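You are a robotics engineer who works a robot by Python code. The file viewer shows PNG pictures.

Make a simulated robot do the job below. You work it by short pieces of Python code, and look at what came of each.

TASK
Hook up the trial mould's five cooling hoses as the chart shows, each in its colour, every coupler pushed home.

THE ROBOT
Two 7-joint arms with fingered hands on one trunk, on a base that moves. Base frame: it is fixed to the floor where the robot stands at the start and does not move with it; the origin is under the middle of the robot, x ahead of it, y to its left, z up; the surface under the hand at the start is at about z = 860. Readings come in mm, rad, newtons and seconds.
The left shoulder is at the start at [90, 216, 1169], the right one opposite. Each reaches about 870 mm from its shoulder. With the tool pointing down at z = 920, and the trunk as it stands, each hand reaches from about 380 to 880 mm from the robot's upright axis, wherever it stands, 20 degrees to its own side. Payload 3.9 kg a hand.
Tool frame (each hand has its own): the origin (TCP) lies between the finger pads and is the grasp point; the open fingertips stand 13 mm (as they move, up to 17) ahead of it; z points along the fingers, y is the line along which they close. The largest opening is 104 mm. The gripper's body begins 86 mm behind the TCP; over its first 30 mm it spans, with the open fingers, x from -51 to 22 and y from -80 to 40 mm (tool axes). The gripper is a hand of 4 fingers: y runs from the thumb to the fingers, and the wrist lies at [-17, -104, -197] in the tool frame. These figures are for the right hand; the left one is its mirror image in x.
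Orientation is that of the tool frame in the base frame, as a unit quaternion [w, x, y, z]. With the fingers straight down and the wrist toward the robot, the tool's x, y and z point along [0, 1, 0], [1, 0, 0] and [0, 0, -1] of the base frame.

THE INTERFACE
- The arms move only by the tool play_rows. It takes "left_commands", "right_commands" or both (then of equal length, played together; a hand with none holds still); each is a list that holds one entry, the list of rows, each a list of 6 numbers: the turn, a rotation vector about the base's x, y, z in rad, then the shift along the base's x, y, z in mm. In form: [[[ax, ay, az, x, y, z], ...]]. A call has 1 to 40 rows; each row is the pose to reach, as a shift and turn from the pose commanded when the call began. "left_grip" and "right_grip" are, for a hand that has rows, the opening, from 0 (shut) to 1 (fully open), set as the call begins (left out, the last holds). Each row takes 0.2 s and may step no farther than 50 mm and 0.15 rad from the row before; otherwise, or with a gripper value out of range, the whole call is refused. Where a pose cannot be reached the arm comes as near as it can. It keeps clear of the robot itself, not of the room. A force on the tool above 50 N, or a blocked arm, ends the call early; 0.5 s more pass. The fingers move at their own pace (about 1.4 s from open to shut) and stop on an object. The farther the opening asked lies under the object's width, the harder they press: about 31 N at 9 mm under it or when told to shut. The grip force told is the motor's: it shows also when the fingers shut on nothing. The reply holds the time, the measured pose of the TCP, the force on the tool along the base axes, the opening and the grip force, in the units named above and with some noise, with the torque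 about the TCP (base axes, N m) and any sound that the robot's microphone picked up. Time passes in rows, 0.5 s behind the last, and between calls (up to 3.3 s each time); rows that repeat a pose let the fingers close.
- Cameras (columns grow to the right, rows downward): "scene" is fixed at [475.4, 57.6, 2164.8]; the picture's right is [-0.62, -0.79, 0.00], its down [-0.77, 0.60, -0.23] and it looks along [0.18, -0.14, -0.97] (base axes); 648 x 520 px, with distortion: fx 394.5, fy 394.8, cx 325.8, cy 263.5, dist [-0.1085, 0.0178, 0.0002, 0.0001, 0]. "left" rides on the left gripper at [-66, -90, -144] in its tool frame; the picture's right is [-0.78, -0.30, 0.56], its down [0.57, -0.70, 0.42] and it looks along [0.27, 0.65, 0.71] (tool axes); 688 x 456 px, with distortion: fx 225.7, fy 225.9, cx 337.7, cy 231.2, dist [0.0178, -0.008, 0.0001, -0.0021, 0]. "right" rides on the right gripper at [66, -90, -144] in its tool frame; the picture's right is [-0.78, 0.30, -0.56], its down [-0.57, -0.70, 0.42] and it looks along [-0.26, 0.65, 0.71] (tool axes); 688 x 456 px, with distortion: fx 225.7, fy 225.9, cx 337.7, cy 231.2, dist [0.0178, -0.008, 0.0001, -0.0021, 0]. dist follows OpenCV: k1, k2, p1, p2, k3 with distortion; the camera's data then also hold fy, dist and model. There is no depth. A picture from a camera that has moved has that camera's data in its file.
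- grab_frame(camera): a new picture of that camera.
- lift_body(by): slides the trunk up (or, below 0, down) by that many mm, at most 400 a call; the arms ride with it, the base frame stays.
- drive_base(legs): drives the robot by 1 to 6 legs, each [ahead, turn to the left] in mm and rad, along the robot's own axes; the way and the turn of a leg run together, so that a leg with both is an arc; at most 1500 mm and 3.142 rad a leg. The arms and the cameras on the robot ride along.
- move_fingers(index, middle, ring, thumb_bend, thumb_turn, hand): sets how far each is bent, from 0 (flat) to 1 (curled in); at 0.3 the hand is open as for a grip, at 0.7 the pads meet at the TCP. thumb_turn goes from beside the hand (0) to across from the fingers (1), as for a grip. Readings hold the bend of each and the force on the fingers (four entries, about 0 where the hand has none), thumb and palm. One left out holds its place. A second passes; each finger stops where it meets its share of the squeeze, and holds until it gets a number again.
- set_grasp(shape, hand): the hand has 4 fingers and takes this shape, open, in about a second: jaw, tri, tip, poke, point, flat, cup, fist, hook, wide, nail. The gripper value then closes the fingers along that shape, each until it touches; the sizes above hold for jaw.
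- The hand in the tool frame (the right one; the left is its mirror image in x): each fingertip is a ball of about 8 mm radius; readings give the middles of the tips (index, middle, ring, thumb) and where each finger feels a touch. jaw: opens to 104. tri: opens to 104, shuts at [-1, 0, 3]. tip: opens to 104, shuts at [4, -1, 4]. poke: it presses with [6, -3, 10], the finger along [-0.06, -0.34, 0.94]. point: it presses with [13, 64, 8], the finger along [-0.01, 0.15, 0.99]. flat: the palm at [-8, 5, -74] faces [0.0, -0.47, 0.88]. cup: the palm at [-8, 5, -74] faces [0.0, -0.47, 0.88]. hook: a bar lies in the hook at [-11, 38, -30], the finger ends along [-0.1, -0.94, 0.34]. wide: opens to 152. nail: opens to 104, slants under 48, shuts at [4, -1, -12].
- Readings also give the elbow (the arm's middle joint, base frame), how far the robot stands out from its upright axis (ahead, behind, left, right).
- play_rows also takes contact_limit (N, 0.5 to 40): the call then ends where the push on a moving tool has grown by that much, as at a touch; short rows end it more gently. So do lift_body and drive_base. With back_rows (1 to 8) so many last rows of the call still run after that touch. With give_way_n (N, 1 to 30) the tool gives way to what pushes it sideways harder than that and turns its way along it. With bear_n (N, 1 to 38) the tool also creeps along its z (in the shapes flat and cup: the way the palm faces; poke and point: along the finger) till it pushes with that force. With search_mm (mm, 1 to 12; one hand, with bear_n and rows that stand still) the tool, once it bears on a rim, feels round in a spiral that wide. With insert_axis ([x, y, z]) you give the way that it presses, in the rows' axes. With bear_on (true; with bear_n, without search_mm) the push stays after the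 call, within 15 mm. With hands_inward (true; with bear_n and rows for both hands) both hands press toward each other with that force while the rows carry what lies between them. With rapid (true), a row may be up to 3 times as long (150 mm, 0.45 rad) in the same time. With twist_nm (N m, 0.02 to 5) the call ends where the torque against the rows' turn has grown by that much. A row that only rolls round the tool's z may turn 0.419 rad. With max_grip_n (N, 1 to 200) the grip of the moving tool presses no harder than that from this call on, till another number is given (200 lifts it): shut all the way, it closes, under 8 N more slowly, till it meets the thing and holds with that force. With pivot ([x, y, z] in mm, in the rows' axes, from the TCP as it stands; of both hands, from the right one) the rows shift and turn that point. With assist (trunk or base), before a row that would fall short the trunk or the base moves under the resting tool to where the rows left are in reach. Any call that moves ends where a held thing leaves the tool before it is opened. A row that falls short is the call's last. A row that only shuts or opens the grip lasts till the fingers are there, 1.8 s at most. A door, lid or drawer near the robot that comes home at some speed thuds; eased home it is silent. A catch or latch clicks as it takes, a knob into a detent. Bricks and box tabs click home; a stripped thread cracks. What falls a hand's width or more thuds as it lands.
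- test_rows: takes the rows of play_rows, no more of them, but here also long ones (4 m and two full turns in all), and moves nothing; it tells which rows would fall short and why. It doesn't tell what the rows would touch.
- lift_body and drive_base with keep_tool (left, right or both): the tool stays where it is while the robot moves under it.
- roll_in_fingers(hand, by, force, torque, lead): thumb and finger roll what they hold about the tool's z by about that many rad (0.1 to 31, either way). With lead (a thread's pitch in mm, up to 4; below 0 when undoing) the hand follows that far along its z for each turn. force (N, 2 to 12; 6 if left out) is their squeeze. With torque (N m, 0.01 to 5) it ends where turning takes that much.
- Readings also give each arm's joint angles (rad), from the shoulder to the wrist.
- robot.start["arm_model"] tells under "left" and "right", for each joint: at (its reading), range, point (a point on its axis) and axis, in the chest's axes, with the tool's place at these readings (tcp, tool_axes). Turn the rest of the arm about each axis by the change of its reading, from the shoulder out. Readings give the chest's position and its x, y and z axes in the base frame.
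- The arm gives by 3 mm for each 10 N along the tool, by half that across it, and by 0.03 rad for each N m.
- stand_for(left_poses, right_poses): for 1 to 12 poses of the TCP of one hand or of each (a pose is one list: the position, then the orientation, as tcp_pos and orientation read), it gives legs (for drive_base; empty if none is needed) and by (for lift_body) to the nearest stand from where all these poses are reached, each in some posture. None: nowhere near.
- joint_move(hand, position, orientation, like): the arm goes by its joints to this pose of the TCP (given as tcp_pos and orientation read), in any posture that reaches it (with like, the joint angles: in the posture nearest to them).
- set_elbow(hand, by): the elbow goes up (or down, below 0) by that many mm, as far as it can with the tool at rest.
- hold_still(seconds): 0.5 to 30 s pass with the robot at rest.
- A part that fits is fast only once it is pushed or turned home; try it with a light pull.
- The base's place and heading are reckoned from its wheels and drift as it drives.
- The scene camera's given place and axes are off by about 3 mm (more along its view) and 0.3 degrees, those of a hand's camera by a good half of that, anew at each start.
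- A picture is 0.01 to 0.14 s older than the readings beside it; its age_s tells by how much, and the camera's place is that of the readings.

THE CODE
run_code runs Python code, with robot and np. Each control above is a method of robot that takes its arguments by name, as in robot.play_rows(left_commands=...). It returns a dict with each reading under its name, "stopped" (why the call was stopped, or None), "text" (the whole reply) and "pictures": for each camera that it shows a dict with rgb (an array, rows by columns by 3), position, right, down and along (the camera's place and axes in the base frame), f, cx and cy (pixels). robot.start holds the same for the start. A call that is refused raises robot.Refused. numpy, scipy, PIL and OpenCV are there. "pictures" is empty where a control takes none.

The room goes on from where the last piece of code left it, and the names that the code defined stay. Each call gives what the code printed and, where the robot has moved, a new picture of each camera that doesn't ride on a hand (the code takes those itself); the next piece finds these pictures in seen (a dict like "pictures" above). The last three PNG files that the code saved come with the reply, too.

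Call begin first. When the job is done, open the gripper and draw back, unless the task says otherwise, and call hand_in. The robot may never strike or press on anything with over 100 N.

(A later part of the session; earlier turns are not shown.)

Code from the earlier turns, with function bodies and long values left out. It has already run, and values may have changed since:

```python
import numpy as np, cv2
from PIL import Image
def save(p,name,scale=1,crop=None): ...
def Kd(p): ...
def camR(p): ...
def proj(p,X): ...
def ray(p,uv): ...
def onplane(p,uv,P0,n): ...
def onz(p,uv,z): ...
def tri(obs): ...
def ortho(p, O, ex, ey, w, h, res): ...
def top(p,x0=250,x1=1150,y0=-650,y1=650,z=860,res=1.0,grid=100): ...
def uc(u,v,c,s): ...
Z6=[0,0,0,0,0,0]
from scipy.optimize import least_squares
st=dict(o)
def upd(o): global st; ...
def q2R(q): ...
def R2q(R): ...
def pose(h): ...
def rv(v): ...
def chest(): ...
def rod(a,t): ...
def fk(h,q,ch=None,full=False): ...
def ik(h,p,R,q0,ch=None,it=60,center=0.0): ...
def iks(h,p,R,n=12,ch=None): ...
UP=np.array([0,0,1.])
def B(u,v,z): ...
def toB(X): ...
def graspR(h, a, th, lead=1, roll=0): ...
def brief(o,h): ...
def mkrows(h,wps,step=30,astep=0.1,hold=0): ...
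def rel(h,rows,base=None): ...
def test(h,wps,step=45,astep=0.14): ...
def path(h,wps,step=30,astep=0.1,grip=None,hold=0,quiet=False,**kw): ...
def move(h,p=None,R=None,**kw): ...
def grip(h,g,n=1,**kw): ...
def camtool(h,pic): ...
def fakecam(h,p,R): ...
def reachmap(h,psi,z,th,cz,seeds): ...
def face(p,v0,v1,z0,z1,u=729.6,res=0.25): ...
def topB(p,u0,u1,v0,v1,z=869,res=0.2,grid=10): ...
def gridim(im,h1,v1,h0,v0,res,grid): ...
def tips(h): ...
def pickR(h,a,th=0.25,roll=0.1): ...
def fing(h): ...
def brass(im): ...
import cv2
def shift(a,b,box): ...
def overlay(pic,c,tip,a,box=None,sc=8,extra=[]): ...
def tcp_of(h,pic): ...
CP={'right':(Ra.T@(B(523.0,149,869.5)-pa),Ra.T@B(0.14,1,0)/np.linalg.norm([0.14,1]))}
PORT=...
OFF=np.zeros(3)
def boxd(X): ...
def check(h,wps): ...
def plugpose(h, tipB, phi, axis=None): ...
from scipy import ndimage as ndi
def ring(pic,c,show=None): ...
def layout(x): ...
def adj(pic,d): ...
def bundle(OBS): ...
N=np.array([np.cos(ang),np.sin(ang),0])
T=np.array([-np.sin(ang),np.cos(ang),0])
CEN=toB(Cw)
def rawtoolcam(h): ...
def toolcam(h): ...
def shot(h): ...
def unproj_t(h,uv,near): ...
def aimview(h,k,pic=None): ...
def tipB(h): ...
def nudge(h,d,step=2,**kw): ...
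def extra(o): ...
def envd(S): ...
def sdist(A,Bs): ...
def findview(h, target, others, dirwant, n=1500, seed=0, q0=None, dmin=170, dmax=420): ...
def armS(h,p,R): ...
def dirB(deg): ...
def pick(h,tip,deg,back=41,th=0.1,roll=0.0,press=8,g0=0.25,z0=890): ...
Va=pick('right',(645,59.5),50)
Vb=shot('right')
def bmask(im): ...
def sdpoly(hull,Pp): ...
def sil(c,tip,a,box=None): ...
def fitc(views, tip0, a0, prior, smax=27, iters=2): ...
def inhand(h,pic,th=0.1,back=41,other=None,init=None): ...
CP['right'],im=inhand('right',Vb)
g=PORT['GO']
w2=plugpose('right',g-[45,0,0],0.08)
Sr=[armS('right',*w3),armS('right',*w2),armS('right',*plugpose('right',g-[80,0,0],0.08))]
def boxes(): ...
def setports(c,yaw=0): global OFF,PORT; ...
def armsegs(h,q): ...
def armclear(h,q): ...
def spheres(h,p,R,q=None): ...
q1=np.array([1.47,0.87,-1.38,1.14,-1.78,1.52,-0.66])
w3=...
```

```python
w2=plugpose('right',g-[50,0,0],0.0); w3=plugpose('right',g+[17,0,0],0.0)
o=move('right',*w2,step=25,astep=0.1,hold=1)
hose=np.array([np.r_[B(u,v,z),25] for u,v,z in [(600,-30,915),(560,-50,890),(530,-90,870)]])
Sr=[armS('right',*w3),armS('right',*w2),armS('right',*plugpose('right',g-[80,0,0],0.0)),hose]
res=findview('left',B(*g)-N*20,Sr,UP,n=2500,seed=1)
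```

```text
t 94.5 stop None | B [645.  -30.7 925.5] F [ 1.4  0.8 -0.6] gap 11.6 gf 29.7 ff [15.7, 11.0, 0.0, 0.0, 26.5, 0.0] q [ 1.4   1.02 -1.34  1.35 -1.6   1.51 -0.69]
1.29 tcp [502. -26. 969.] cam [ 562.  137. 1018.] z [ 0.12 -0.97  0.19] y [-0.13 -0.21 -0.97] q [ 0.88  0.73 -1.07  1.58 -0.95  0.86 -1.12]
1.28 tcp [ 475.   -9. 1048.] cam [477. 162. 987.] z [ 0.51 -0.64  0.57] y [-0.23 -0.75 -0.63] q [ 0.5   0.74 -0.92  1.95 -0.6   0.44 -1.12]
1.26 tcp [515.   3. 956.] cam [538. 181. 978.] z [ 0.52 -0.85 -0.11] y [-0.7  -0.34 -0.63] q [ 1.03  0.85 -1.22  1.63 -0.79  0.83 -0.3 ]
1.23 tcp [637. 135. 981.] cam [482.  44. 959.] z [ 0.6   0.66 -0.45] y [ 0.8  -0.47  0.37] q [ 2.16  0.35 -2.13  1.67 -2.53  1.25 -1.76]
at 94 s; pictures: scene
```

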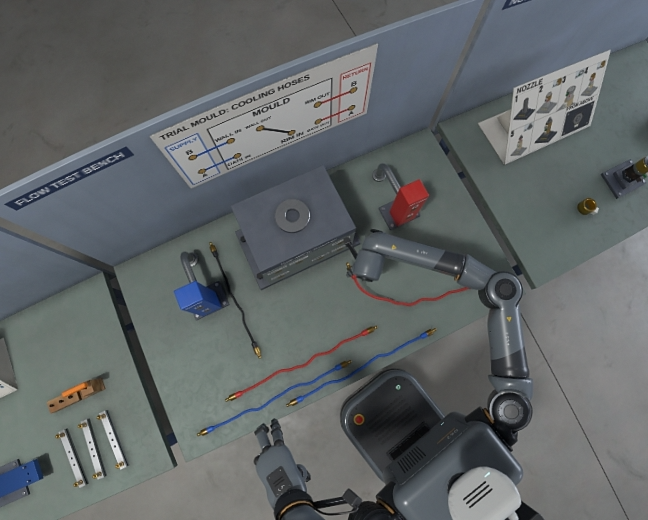

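```python
def other(h): return 'left' if h=='right' else 'right'
def curS(h): return spheres(h,*pose(h),np.array(st[h+'_joint angles']))
def check(h,wps,verbose=True):
    q=np.array(st[h+'_joint angles']); res=[]; O=curS(other(h))
    for p,R in mkrows(h,wps,40,0.14):
        q,e,m=ik(h,p,R,q,it=30); res.append((e,m,*armclear(h,q),sdist(spheres(h,p,R,q),O)))
    res=np.array(res)
    if verbose: print('err',res[:,0].max().round(1),'margin',res[:,1].min().round(2),'armclear',res[:,2].min(),'camclear',res[:,3].min(),'other arm',res[:,4].min().round(),'q',q)
    return res
_,pv,Rv,qv=res[0]
wps=[(pv+B(-10,170,170),Rv),(pv+B(0,60,30),Rv),(pv,Rv)]
r_=check('left',wps); test('left',wps)
```

```text
err 0.0 margin 0.02 armclear 68.0 camclear 151.0 other arm 69.0 q [ 0.98  0.79 -1.21  1.61 -0.79  0.77 -1.21]
every row is in reach
left fingertips at the last pose, as now bent (base frame): [[485.0, -147.0, 911.0], [462.0, -146.0, 914.0], [460.0, -75.0, 971.0], [494.0, -123.0, 1028.0]]
at 94 s; pictures: scene
```

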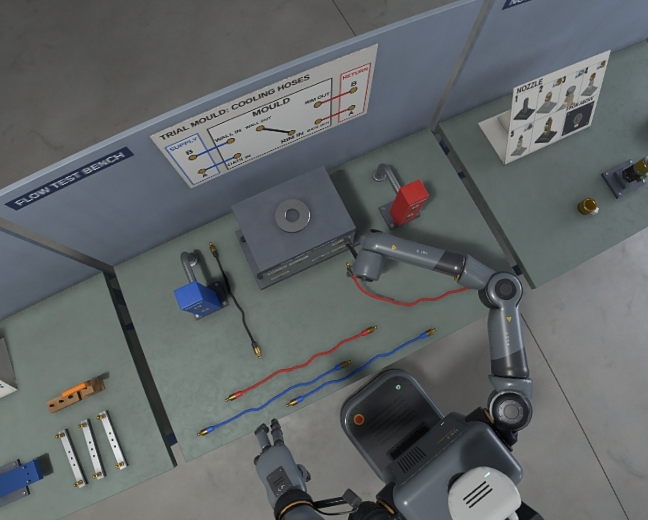

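```python
path('left',wps,step=40,astep=0.13,grip=0.2,hold=3)
Vr=shot('right');Vl=shot('left')
save(Vl,'a.png',2)
CP['right'],im=inhand('right',Vr,init=CP['right']); Image.fromarray(im).save('b.png')
```

```text
t 100.1 stop None | B [500.2 -26.6 969.1] F [-0.  -0.3 -0.2] gap 20.3 gf 0.1 ff [0.0, 0.1, 0.1, 0.0, 0.1, 0.1] q [ 1.01  0.81 -1.25  1.62 -0.75  0.75 -1.22]
tip [38.01  0.11  6.48] axis [ 0.99 -0.01  0.1 ] dil [0.61] back 39.1
at 100 s; pictures: scene, a.png, b.png
```

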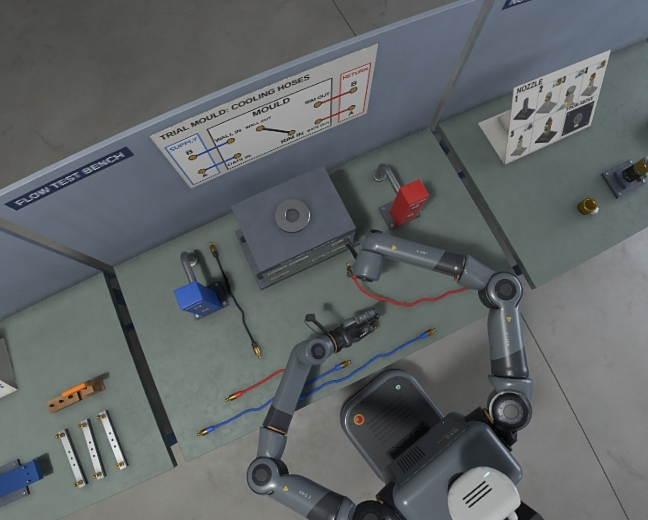

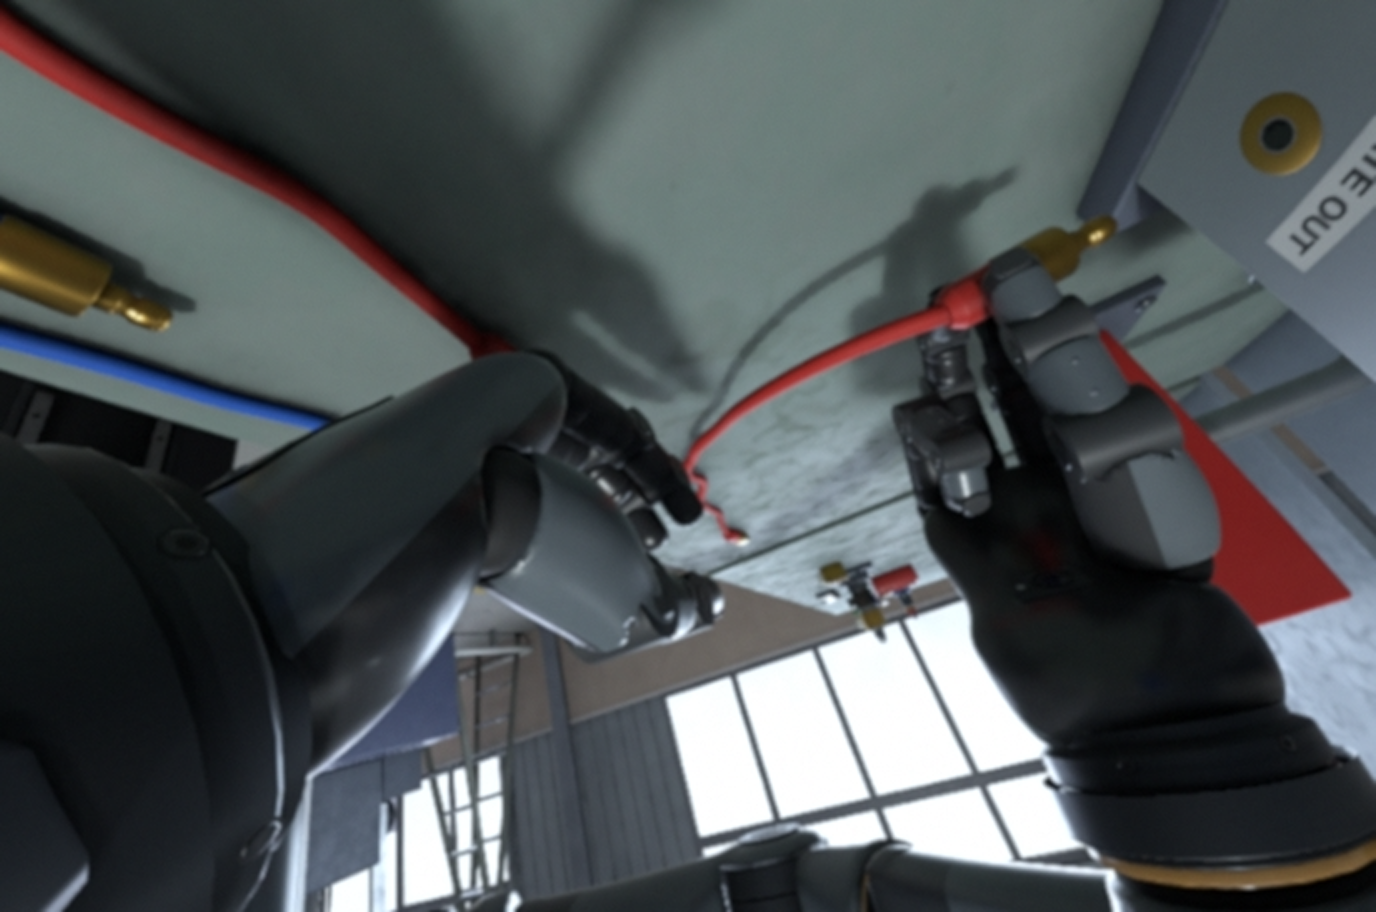

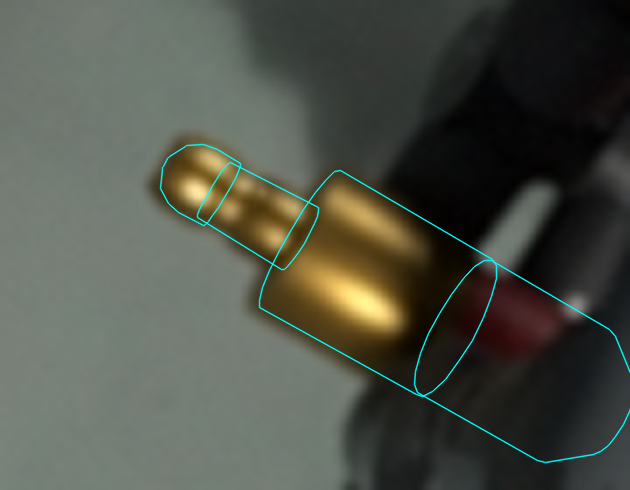

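```python
def register(pic,k):
    r_=ring(pic,PORT[k])
    if r_ is None or r_[2]<0.08: print('no ring',r_); return pic
    X=B(*r_[0]); g=B(*PORT[k]); v=X-pic['position']; v/=np.linalg.norm(v); d=g-X; d=d-v*(d@v)
    c=dict(pic); c['position']=pic['position']+d; print('reg',k,toB(d),round(r_[2],2)); return c
def sil(c,tip,a,box=None):
    a=a/np.linalg.norm(a); e1=np.cross(a,[0.3,0.5,0.8]);e1/=np.linalg.norm(e1);e2=np.cross(a,e1)
    t=np.linspace(0,2*np.pi,20,endpoint=False); rg=np.cos(t)[:,None]*e1+np.sin(t)[:,None]*e2
    out=[]
    for prof in ([(0,0.8),(1,2.8),(2.5,3.9),(4.3,4.3),(8,4.2)],[(6,3.6),(18,4.1)],[(18,8.8),(38.5,8.8)],[(38.5,8.5),(55,8.5),(60,5)]):
        pts=np.vstack([tip-a*s+rg*r for s,r in prof]); uv=proj(c,pts); out.append(uv[cv2.convexHull(uv.astype(np.float32),returnPoints=False)[:,0]])
    return out
def planes(top_,side,k,u0=-125,u1=15,res=0.14):
    g=PORT[k]; w=int((u1-u0)/res); hh=int(50/res); out=[]
    for pic,O,ey in [(top_,B(g[0]+u0,g[1]+25,g[2]),-T),(side,B(g[0]+u0,g[1],g[2]+25),-UP)]:
        if pic is None: continue
        im=ortho(pic,O,N,ey,w,hh,res).copy(); im=gridim(im[:,::1],-u0,25,-u1,-25,res,5); cv2.line(im,(0,hh//2),(w,hh//2),(255,0,255),1); out.append(im)
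    return np.vstack(out)
def twoview(h,k,Vr,Vl,smax=25):
    Vr=register(Vr,k);Vl=register(Vl,k); p,R=pose(h); t0,a0=p+R@CP[h][0],R@CP[h][1]
    t,a,d=fitc([(Vr['rgb'],Vr),(Vl['rgb'],Vl)],t0,a0,lambda t,a:list((a-a0)/0.1),smax=smax)
    print('tip-port',toB(t)-PORT[k],'was',toB(t0)-PORT[k],'axis',toB(a).round(3),'was',toB(R@a0).round(3),d)
    Image.fromarray(np.hstack([overlay(v,v,t,a,sc=7) for v in (Vr,Vl)])).save('b.png'); Image.fromarray(planes(Vr,Vl,k)).save('c.png')
    return R.T@(t-p),R.T@a
np.set_printoptions(precision=3)
cp=twoview('right','GO',Vr,Vl); print(cp)
```

```text
reg GO [-0.835 -0.008 -0.182] 0.12
reg GO [ 0.466 -0.698  1.983] 0.44
tip-port [-49.596  -0.058   1.951] was [-49.453  -0.176   0.559] axis [ 0.999 -0.011 -0.043] was [0.976 0.121 0.179] [-0.05  -0.569]
(array([37.979, -0.707,  5.343]), array([0.991, 0.04 , 0.126]))
at 100 s; pictures: b.png, c.png
```

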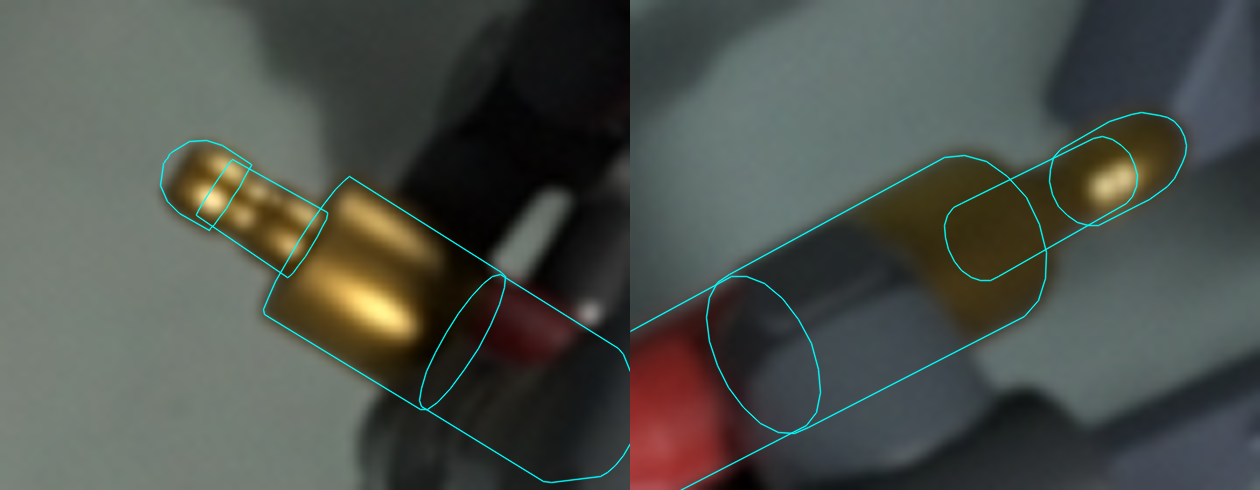

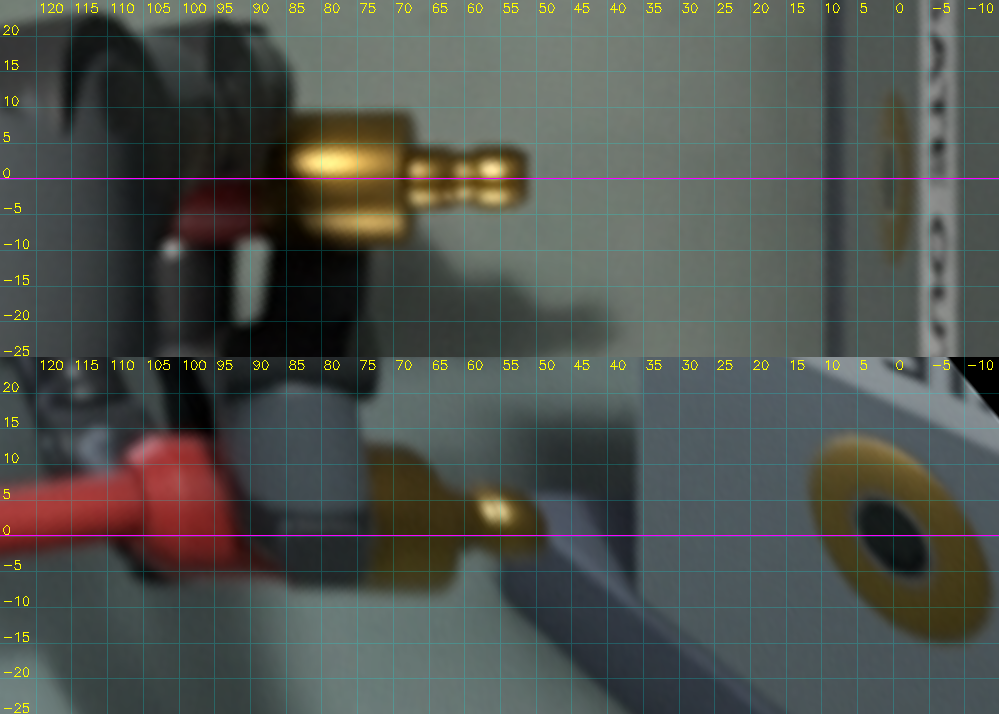

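```python
CP['right']=cp
o=move('right',*plugpose('right',g-[9,0,0],0.0),step=12,hold=3); print(tipB('right')-g)
Vr=shot('right');Vl=register(shot('left'),'GO')
Image.fromarray(planes(Vr,Vl,'GO',u0=-85)).save('c.png')
```

```text
t 101.6 stop None | B [684.  -32.  924.9] F [ 0.1  0.2 -0.2] gap 11.3 gf 30.0 ff [16.7, 10.6, 0.1, 0.0, 27.6, 0.0] q [ 1.42  0.95 -1.35  1.19 -1.64  1.48 -0.78]
[-10.152  -0.901   2.767]
reg GO [ 0.359 -0.846  2.044] 0.4
at 102 s; pictures: scene, c.png
```

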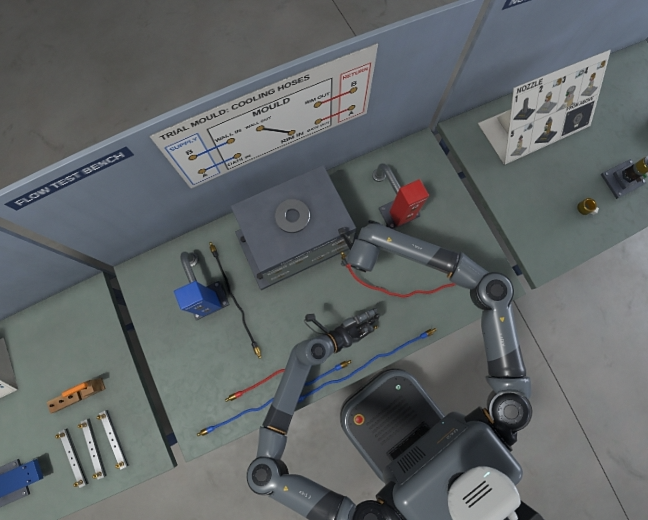

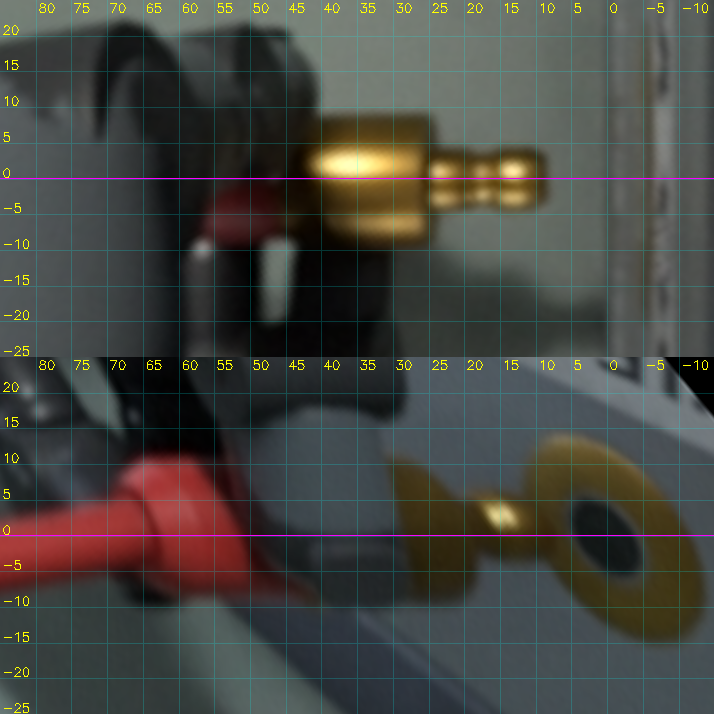

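```python
o=nudge('right',[3,0,-1.3],step=2,hold=1)
o=nudge('right',[24,0,0],step=1.2,contact_limit=6); fing('right'); print(toB(o['right_torque']))
Vr=shot('right');Vl=register(shot('left'),'GO')
Image.fromarray(planes(Vr,Vl,'GO',u0=-85)).save('c.png')
```

```text
t 102.3 stop None | B [688.2 -30.  922.1] F [ 0.4 -0.7 -0.2] gap 11.3 gf 30.1 ff [16.6, 10.7, 0.1, 0.0, 27.6, 0.1] q [ 1.42  0.94 -1.35  1.17 -1.64  1.47 -0.79]
   tip [726.466 -27.935 922.774]
t 105.8 stop stopped in row 15 (right hand): the force on the tool changed by as much as was asked; the commanded pose now lies on the row's line, as far along as the tool got | B [700.7 -30.  922.8] F [ 1.  -0.8  0.4] gap 11.3 gf 29.8 ff [16.9, 10.3, 0.1, 0.0, 27.8, 0.0] q [ 1.42  0.9  -1.35  1.09 -1.64  1.47 -0.83]
   tip [739.033 -27.84  923.642]
tips [[7.5, 14.3, 4.1], [-11.5, 13.0, 2.8], [-29.4, -4.6, -64.1], [0.2, -13.9, 1.9]] touch [[7.8, 8.8, 3.8], [-11.3, 8.2, 2.0], None, [0.7, -8.7, 3.4]]
[ 0.026 -0.025  0.01 ]
reg GO [ 0.187 -0.93   1.893] 0.42
at 106 s; pictures: scene, c.png
```

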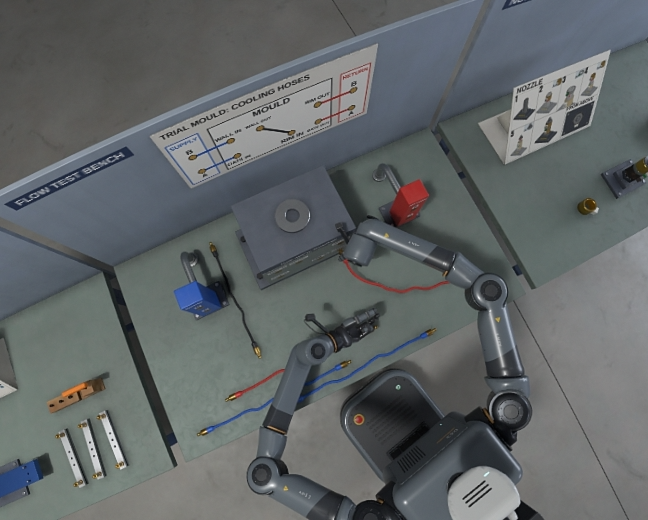

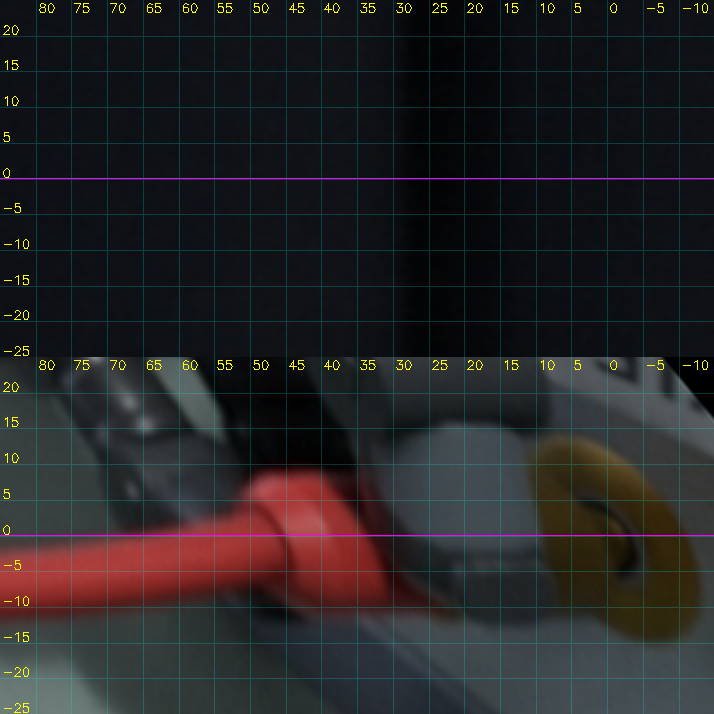

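```python
def push(h,f,n=8,**kw):
    o=upd(robot.play_rows(**{h+'_commands':[[Z6]*n]},bear_n=f,insert_axis=[float(v) for v in N],**kw)); brief(o,h)
    print('   tip',tipB(h),'ft',toB(o[h+'_ft_force']),'tq',toB(o[h+'_torque'])); fing(h)
    for ln in o['text'].split('\n'):
        if 'went' in ln or 'click' in ln or 'sound' in ln or 'heard' in ln: print('   ##',ln)
    return o
o=push('right',15)
Vl=register(shot('left'),'GO'); Image.fromarray(planes(None,Vl,'GO',u0=-85)).save('c.png')
```

```text
t 107.6 stop None | B [706.  -30.7 920.9] F [-8.9 -0.9 -0.4] gap 11.1 gf 29.7 ff [16.9, 10.5, 0.0, 0.0, 28.1, 0.0] q [ 1.42  0.87 -1.35  1.04 -1.64  1.48 -0.86]
   tip [744.301 -28.459 921.447] ft [-13.184  -1.015  -1.3  ] tq [-0.006  0.029  0.   ]
tips [[7.5, 14.3, 4.1], [-11.5, 13.0, 2.8], [-29.4, -4.6, -64.1], [-0.9, -14.2, 2.4]] touch [[8.3, 9.1, 3.6], [-11.2, 8.3, 2.0], None, [-0.3, -8.5, 2.9]]
reg GO [ 0.284 -1.268  2.587] 0.32
at 108 s; pictures: scene, c.png
```

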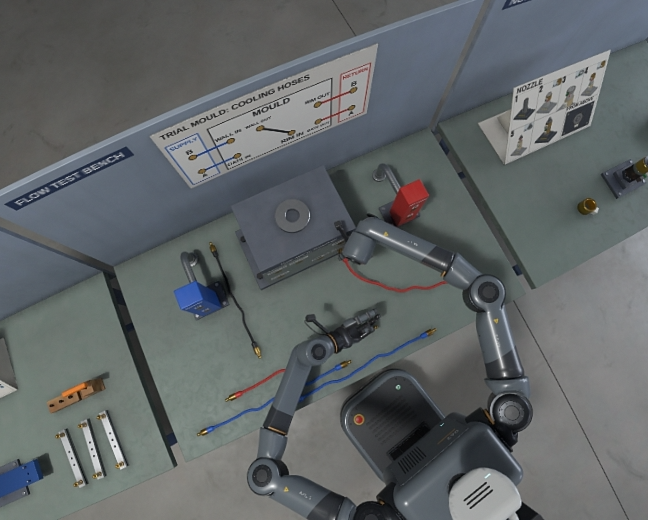

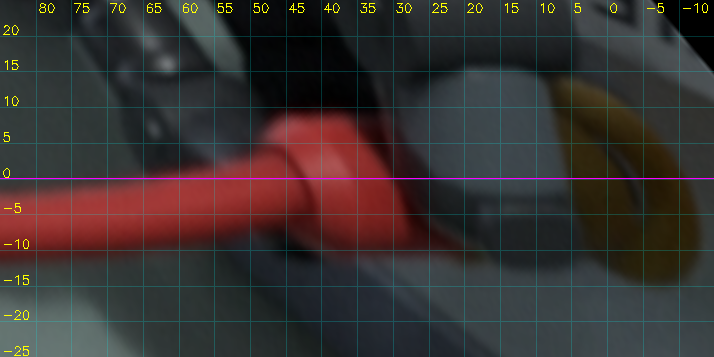

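```python
o=push('right',25,n=10); print(o['text'][-300:])
Vl=shot('left'); Vl2=register(Vl,'GO'); Image.fromarray(planes(None,Vl2,'GO',u0=-85)).save('c.png')
```

```text
t 109.9 stop None | B [715.7 -30.1 923.1] F [-17.2  -1.7   0.6] gap 10.2 gf 30.2 ff [16.3, 12.6, 0.0, 0.1, 29.9, 0.0] q [ 1.43  0.84 -1.35  0.96 -1.64  1.48 -0.9 ]
   >> heard: snap
   tip [754.005 -27.912 923.409] ft [-20.144  -2.421   1.   ] tq [ 0.018  0.106 -0.13 ]
tips [[7.5, 14.3, 4.1], [-11.5, 13.0, 2.8], [-29.4, -4.6, -64.1], [-4.6, -14.6, 1.9]] touch [[8.7, 9.2, 5.1], [-10.8, 7.5, 1.9], None, [-4.2, -9.0, 2.6]]
   ## heard: snap
n about the tool's z of: [0.698, -1.571]
trunk travel left (down, up): [-597.0, 343.0]
robot x, y, heading: [3.1, -1.8, 0.001]
stands out: [757.0, 235.0, 437.0, 411.0]
chest position: [-4.3, 0.6, 1143.6]
chest axes: [[1.0, -0.0001, 0.0036], [0.0001, 1.0, -0.0005], [-0.0036, 0.0005, 1.0]]
heard: snap
reg GO [ 0.118 -1.361  2.432] 0.23
at 110 s; pictures: scene, c.png
```

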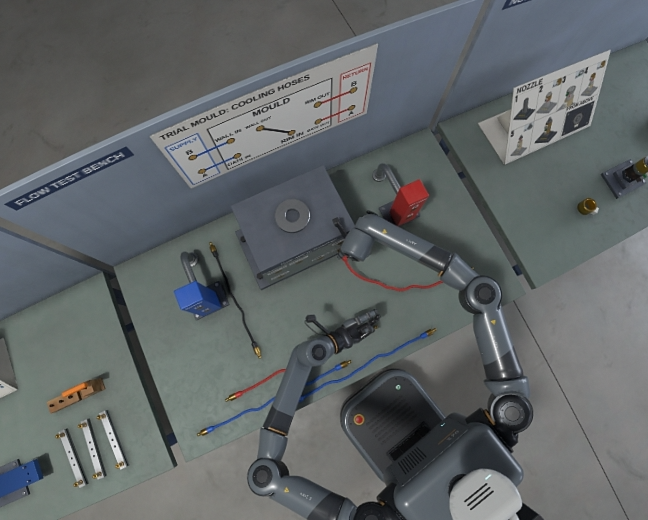

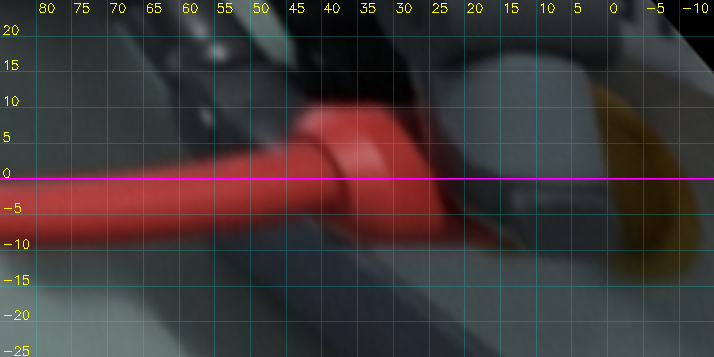

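```python
o=nudge('right',[-4,0,0],step=2,hold=2)
for i in range(5):
    o=nudge('right',[-3.1,0,0],step=1.6,hold=2)
    if toB(o['right_ft_force'])[0]>5: break
Vl=shot('left'); Vl2=register(Vl,'GO'); Image.fromarray(planes(None,Vl2,'GO',u0=-85)).save('c.png')
```

```text
t 110.8 stop None | B [715.4 -30.1 923.3] F [-14.4  -2.1   0.1] gap 10.2 gf 29.8 ff [15.7, 12.6, 0.1, 0.0, 28.4, 0.1] q [ 1.43  0.85 -1.35  0.98 -1.64  1.48 -0.89]
   tip [753.696 -27.997 923.74 ]
t 111.7 stop None | B [716.  -31.4 923. ] F [-8.9 -1.4  2.2] gap 10.3 gf 30.4 ff [15.7, 12.3, 0.0, 0.0, 28.7, 0.0] q [ 1.43  0.85 -1.35  0.99 -1.64  1.48 -0.89]
   tip [754.285 -29.335 923.584]
t 112.6 stop None | B [715.5 -31.6 922.9] F [-2.6 -0.5  1.9] gap 10.3 gf 30.3 ff [14.7, 12.0, 0.0, 0.0, 28.6, 0.1] q [ 1.43  0.86 -1.35  1.   -1.64  1.47 -0.88]
   tip [753.813 -29.504 923.652]
t 113.5 stop None | B [712.6 -31.4 922.8] F [4.1 0.5 2.3] gap 10.3 gf 30.3 ff [14.3, 11.8, 0.1, 0.0, 28.4, 0.0] q [ 1.43  0.87 -1.35  1.02 -1.64  1.47 -0.87]
   tip [750.906 -29.355 923.699]
reg GO [ 0.509 -1.24   2.957] 0.24
at 114 s; pictures: scene, c.png
```

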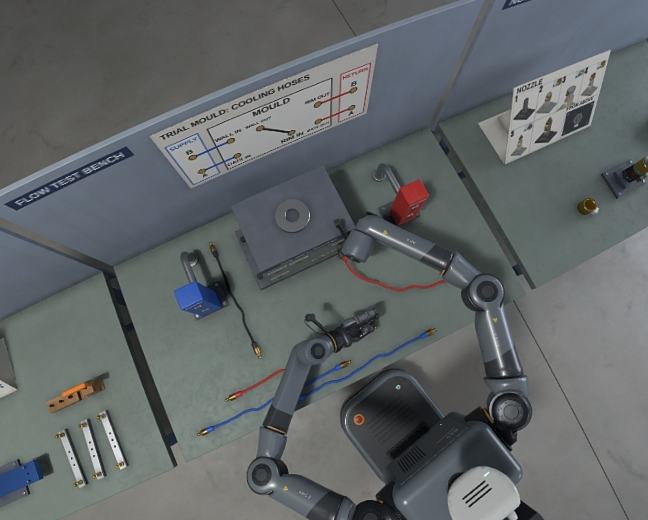

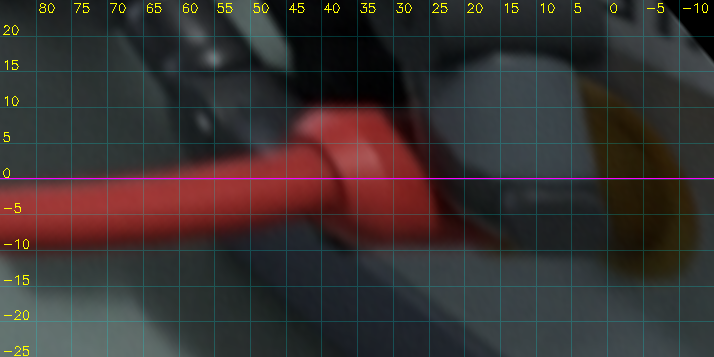

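```python
def release(h,g=0.3,up=45,back=60):
    o=nudge(h,[2,0,0],step=2)
    o=grip(h,g,n=4); p,R=pose(h)
    return path(h,[(p-R[:,2]*14-N*6,R),(p-R[:,2]*30-N*25,R),(p-R[:,2]*up-N*back,R)],step=8,hold=1,contact_limit=8)
release('right'); del CP['right']
Vl=shot('left'); Vr=shot('right'); Image.fromarray(planes(Vr,register(Vl,'GO'),'GO',u0=-85)).save('c.png'); save(Vr,'a.png',1.5)
Image.fromarray(topB(seen['scene'],330,850,-600,700,z=865,res=1,grid=100)).save('b.png')
```

```text
t 114.0 stop None | B [712.8 -31.5 922.7] F [1.6 0.  1.8] gap 10.3 gf 29.8 ff [14.3, 11.8, 0.1, 0.1, 28.7, 0.1] q [ 1.43  0.87 -1.35  1.02 -1.64  1.47 -0.87]
   tip [751.119 -29.317 923.546]
t 115.9 stop None | B [714.3 -31.3 920.8] F [0.3 0.2 0.8] gap 31.6 gf 0.0 ff [0.0, 0.1, 0.1, 0.0, 0.0, 0.0] q [ 1.43  0.87 -1.35  1.02 -1.64  1.47 -0.87]
t 119.7 stop None | B [648.5 -53.1 961.1] F [ 0.  -0.1 -0.3] gap 31.6 gf 0.1 ff [0.0, 0.0, 0.0, 0.0, 0.0, 0.0] q [ 1.43  1.11 -1.31  1.41 -1.61  1.53 -0.72]
reg GO [ 0.486 -0.968  2.472] 0.34
at 120 s; pictures: scene, c.png, a.png, b.png
```

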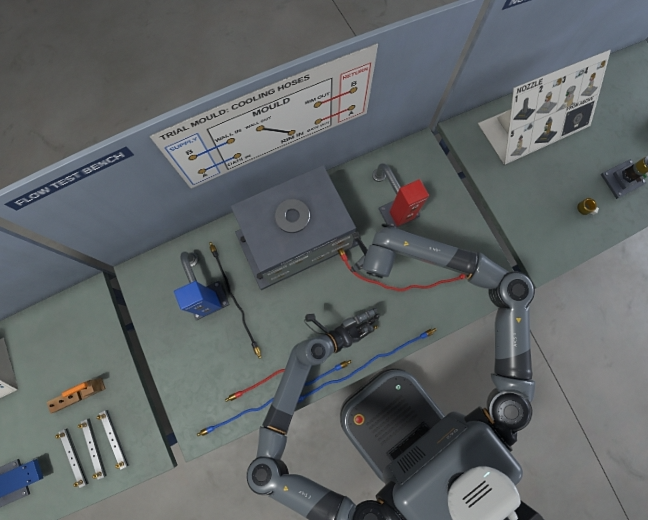

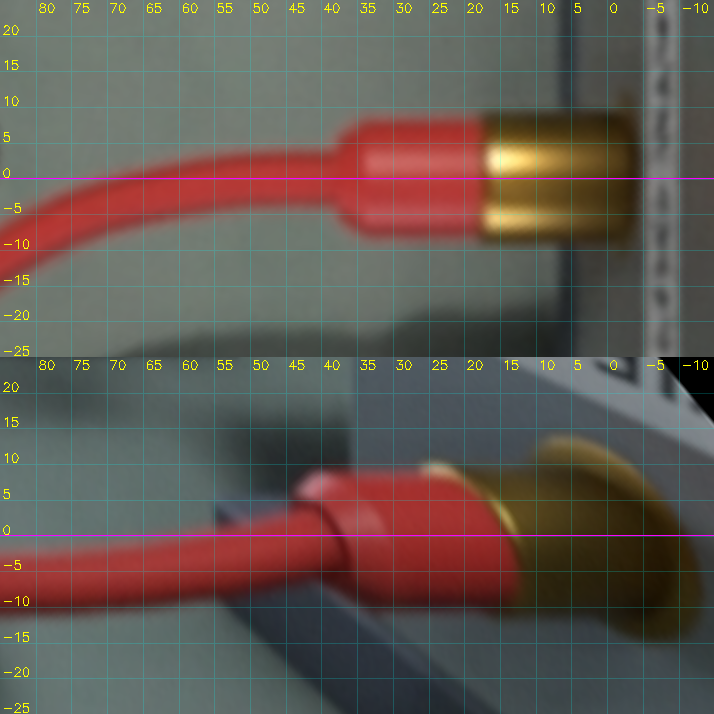

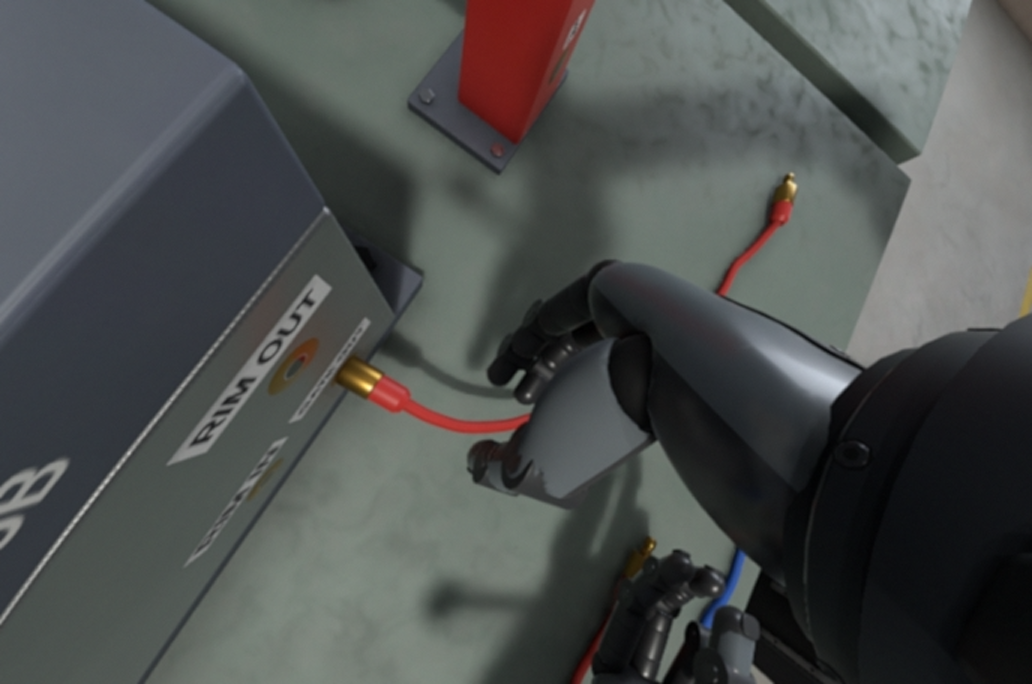

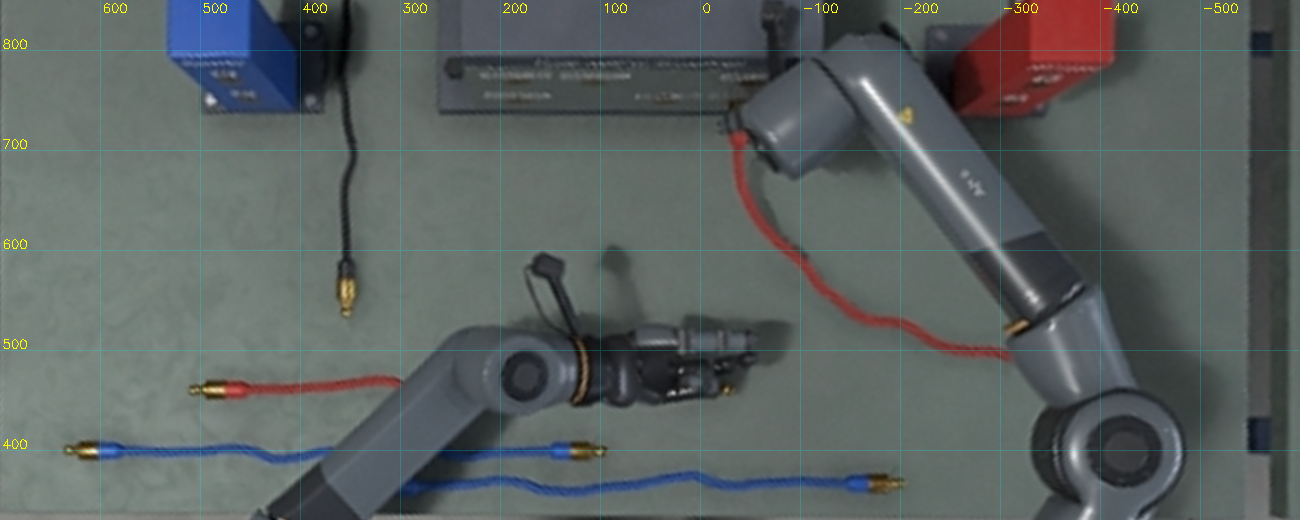

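```python
CEN=np.array([734,76.1,922.2]); setports(CEN)
t1=toB(onz(Vr,uc(792,175,(0,0),1.5),869)); t2=toB(onz(Vr,uc(780,218,(0,0),1.5),869)); print(t1,t2)
Image.fromarray(topB(Vr,440,540,-470,-330,res=0.2)).save('b.png')
d=t1-t2; deg=np.degrees(np.arctan2(d[1],d[0])); print(deg)
cp_,cR_=chest()
for dz in (-100,0,100,200):
  for dd in (0,15):
    a=dirB(deg+dd); s_=iks('right',B(*t1)-a*41+UP*4,pickR('right',a,0.1,0),6,ch=(cp_+UP*dz,cR_))
    print(dz,dd,[(q.round(1).tolist(),round(m,2)) for q,m in s_[:2]])
```

```text
[ 488.135 -422.244  869.   ] [ 479.254 -370.47   869.   ]
-80.26619089789529
-100 0 [([1.9, -0.0, 2.0, 1.8, 0.7, 1.5, -1.3], np.float64(0.39)), ([1.4, -0.1, 1.6, 1.5, -1.9, -1.9, 2.0], np.float64(0.08))]
-100 15 [([2.0, -0.1, 2.1, 2.0, 0.7, 1.4, -1.5], np.float64(0.29)), ([1.3, -0.2, 1.5, 1.7, -1.9, -1.8, 1.7], np.float64(0.16))]
0 0 [([1.8, -0.0, 2.1, 1.8, 0.9, 1.4, -1.2], np.float64(0.36)), ([1.1, 1.6, -1.5, 1.5, -1.4, 1.8, 0.1], np.float64(0.18))]
0 15 [([1.8, -0.2, 2.1, 2.0, 0.9, 1.3, -1.5], np.float64(0.24)), ([1.1, 1.7, -1.4, 1.6, -1.5, 1.8, -0.0], np.float64(0.19))]
100 0 [([1.0, 1.4, -1.5, 1.3, -1.4, 1.7, 0.1], np.float64(0.36)), ([1.5, -0.1, 2.1, 1.7, 1.1, 1.4, -1.2], np.float64(0.31))]
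100 15 [([1.0, 1.5, -1.5, 1.5, -1.5, 1.6, -0.0], np.float64(0.38)), ([1.4, -0.3, 2.0, 1.9, 1.2, 1.3, -1.4], np.float64(0.15))]
200 0 [([0.8, 1.2, -1.5, 1.1, -1.4, 1.5, 0.1], np.float64(0.49)), ([0.7, 1.2, -1.3, 1.5, 1.6, -1.6, -2.7], np.float64(0.3))]
200 15 [([0.8, 1.3, -1.5, 1.2, -1.6, 1.5, -0.0], np.float64(0.53)), ([0.7, -0.3, 1.3, 1.2, -1.3, -1.6, 2.2], np.float64(0.14))]
at 120 s; pictures: b.png
```

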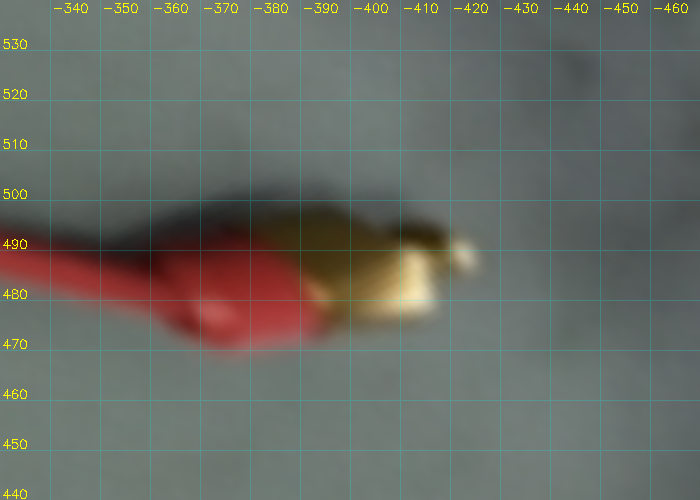

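```python
CEN[2]=922.6; setports(CEN)
pl,Rl=pose('left'); move('left',pl+B(-20,100,90),Rl,step=40)
o=upd(robot.lift_body(by=80)); brief(o,'right')
a=dirB(-80); Rg=pickR('right',a,0.1,0)
wps=[(B(580,-200,1040),None),(B(480,-360,950),Rg)]
check('right',wps); test('right',wps)
```

```text
t 121.1 stop None | B [ 479.2   74.3 1058.8] F [0.6 0.1 1. ] gap 20.3 gf 0.1 ff [0.0, 0.0, 0.0, 0.1, 0.0, 0.0] q [ 0.99  1.14 -1.07  1.8  -0.64  0.95 -1.19]
t 122.7 stop None | B [ 648.3  -53.5 1038.9] F [-0.5  0.7 -0.6] gap 31.6 gf 0.1 ff [0.0, 0.1, 0.0, 0.0, 0.0, 0.0] q [ 1.45  1.11 -1.34  1.41 -1.6   1.53 -0.72]
err 0.0 margin 0.19 armclear 108.0 camclear 128.0 other arm 155.0 q [ 1.155  1.591 -1.515  1.513 -1.335  1.82   0.189]
every row is in reach
right fingertips at the last pose, as now bent (base frame): [[369.0, -463.0, 948.0], [369.0, -443.0, 946.0], [400.0, -419.0, 1002.0], [416.0, -455.0, 948.0]]
at 123 s; pictures: scene
```

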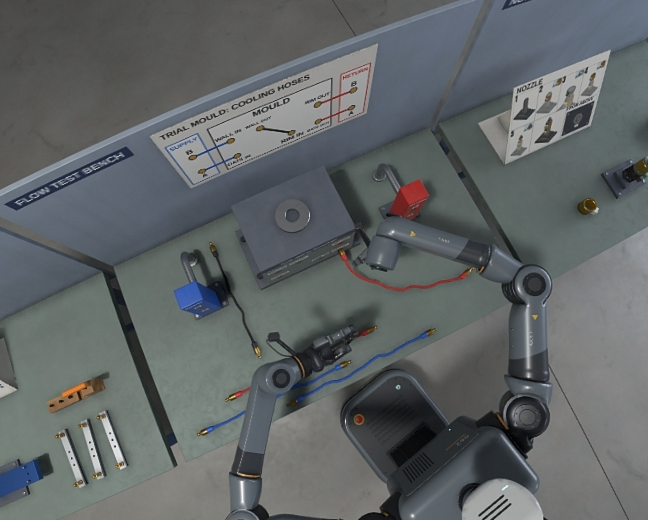

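```python
def locate(h,tip,deg,pic=None):
    pic=pic or shot(h); t0=B(tip[0],tip[1],868.8); a0=dirB(deg)
    # coarse search
    m=bmask(pic['rgb']); best=None
    for dd in range(-24,25,8):
        a=dirB(deg+dd); n=np.cross(UP,a)
        loc=[(s,w,1) for s in (21,25,29,33) for w in (-6,0,6)]+[(s,0,2) for s in (3,7,11,15)]+[(s,w,-1) for s in (3,9,13) for w in (-9,9)]+[(s,w,-1) for s in (22,32) for w in (-15,15)]+[(-5,0,-2),(44,0,-2),(50,0,-2)]
        loc=np.array(loc,float); base=t0-a0*30+a*30-loc[:,:1]*a+loc[:,1:2]*n
        sh=np.array([B(i,j,0) for i in range(-20,21,2) for j in range(-20,21,2)])
        uv=proj(pic,(base[None]+sh[:,None]).reshape(-1,3)); val=ndi.map_coordinates(m,[uv[:,1],uv[:,0]],order=1).reshape(len(sh),-1)@loc[:,2]
        i=val.argmax()
        if best is None or val[i]>best[0]: best=(val[i],t0-a0*30+a*30+sh[i],a)
    t,a,d=fitc([(pic['rgb'],pic)],best[1],best[2],lambda t,a:[(t[2]-868.8)/0.05,a[2]/0.002],smax=33)
    tb=toB(t); ab=toB(a); dg=np.degrees(np.arctan2(ab[1],ab[0])); print('found',tb,round(dg,1),'score',round(best[0],1),d)
    m_=proj(pic,t-a*28)[0].astype(int)
    Image.fromarray(overlay(pic,pic,t,a,box=(m_[0]-55,m_[1]-40,m_[0]+55,m_[1]+40),sc=5)).save('a.png')
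    return tb[:2],dg
path('right',wps,step=35,astep=0.12,hold=3,grip=0.25)
tp,dg=locate('right',(488,-424),-80)
```

```text
t 127.1 stop None | B [ 478.3 -361.9  950. ] F [ 0.1 -0.  -0.1] gap 24.4 gf 0.1 ff [0.1, 0.0, 0.0, 0.1, 0.1, 0.1] q [ 1.13  1.59 -1.49  1.51 -1.34  1.83  0.19]
found [ 492.807 -416.058  868.799] -78.8 score 20.0 [0.544]
at 127 s; pictures: scene, a.png
```

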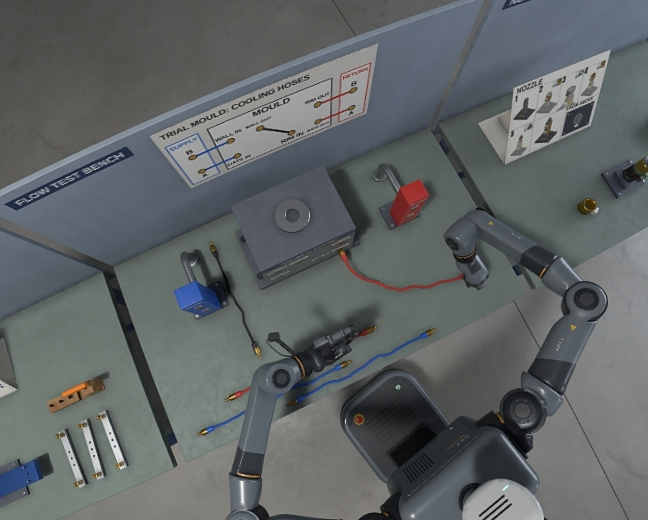

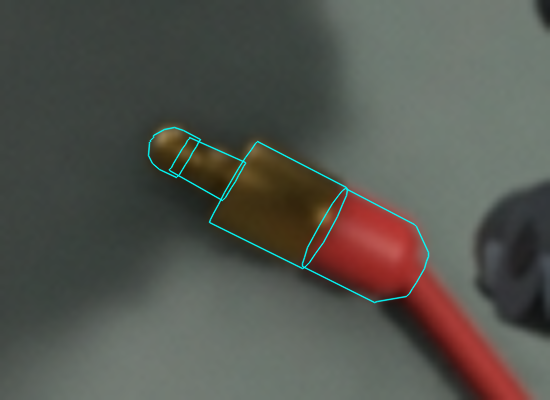

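```python
Va=pick('right',tp,dg,back=42)
o=nudge('right',[0,0,45],step=6,hold=3); fing('right')
Vb=shot('right'); CP['right'],im=inhand('right',Vb); Image.fromarray(im).save('a.png')
g=PORT['RA']
w1=plugpose('right',[590,-370,925],0.5,dirB(-40)); w2=plugpose('right',g-[55,0,0],0.45); w3=plugpose('right',g+[17,0,0],0.45)
check('right',[w1,w2,w3]); test('right',[w1,w2,w3])
```

```text
t 132.1 stop stopped in row 11 (right hand): the force on the tool changed by as much as was asked; the commanded pose now lies on the row's line, as far along as the tool got | B [ 484.4 -374.7  874. ] F [ 1.  -0.1  0.5] gap 24.6 gf 0.1 ff [0.0, 1.0, 0.0, 0.0, 0.1, 0.1] q [ 1.02  1.48 -1.53  1.38 -1.39  1.68  0.12]
tips [[9.1, 20.5, 4.1], [-10.5, 20.3, 3.6], [-29.6, -6.5, -53.8], [0.0, -20.3, 2.8]] touch [None, [-15.8, 17.8, 12.4], None, None]
[[ 466.182 -387.989  870.803]
 [ 462.563 -368.772  869.362]
 [ 483.985 -339.342  924.614]
 [ 504.405 -371.019  871.231]]
t 133.5 stop None | B [ 484.2 -374.8  873.6] F [-0.9 -0.6  6.5] gap 25.0 gf 0.1 ff [0.0, 8.7, 0.1, 0.0, 0.0, 0.0] q [ 1.02  1.47 -1.53  1.38 -1.39  1.68  0.12]
tips [[9.1, 20.5, 4.1], [-10.5, 20.0, 4.2], [-29.6, -6.5, -53.8], [-0.5, -22.0, 3.4]] touch [None, [-16.3, 17.9, 11.9], None, None]
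[[ 466.006 -388.057  870.404]
 [ 462.665 -368.844  868.367]
 [ 483.744 -339.388  924.216]
 [ 505.785 -370.268  870.184]]
t 135.7 stop None | B [ 484.  -375.5  872.6] F [-1.2 -0.8  7.2] gap 10.4 gf 30.5 ff [18.3, 17.1, 0.0, 0.0, 30.2, 0.1] q [ 1.02  1.48 -1.53  1.38 -1.39  1.68  0.12]
tips [[7.7, 13.5, 4.0], [-10.5, 14.4, 2.7], [-29.7, -5.5, -64.0], [-1.6, -12.8, 3.2]] touch [[8.2, 9.4, 4.4], [-12.0, 9.3, 4.0], None, [-1.0, -7.0, 3.0]]
[[ 472.352 -386.062  869.324]
 [ 467.909 -368.35   868.788]
 [ 482.064 -339.232  933.327]
 [ 496.322 -371.77   869.321]]
t 138.0 stop None | B [ 485.1 -374.1  913.7] F [ 0.1  0.2 -0.3] gap 10.3 gf 30.2 ff [17.3, 11.2, 0.0, 0.0, 28.7, 0.0] q [ 1.06  1.55 -1.49  1.45 -1.38  1.75  0.13]
tips [[7.7, 13.5, 4.0], [-10.5, 14.4, 2.7], [-30.1, -3.5, -63.1], [0.2, -12.8, 3.1]] touch [[8.4, 8.9, 4.1], [-11.5, 9.5, 3.3], None, [0.5, -7.6, 2.8]]
tip [41.719 -0.639  6.547] axis [ 0.997 -0.016  0.076] dil [0.195] back 42.5
err 0.0 margin 0.22 armclear 7.0 camclear 27.0 other arm 225.0 q [ 1.302  1.094 -1.477  1.026 -1.921  1.516 -1.062]
every row is in reach
right fingertips at the last pose, as now bent (base frame): [[637.0, -444.0, 922.0], [619.0, -439.0, 921.0], [598.0, -422.0, 988.0], [636.0, -416.0, 924.0]]
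at 138 s; pictures: scene, a.png
```

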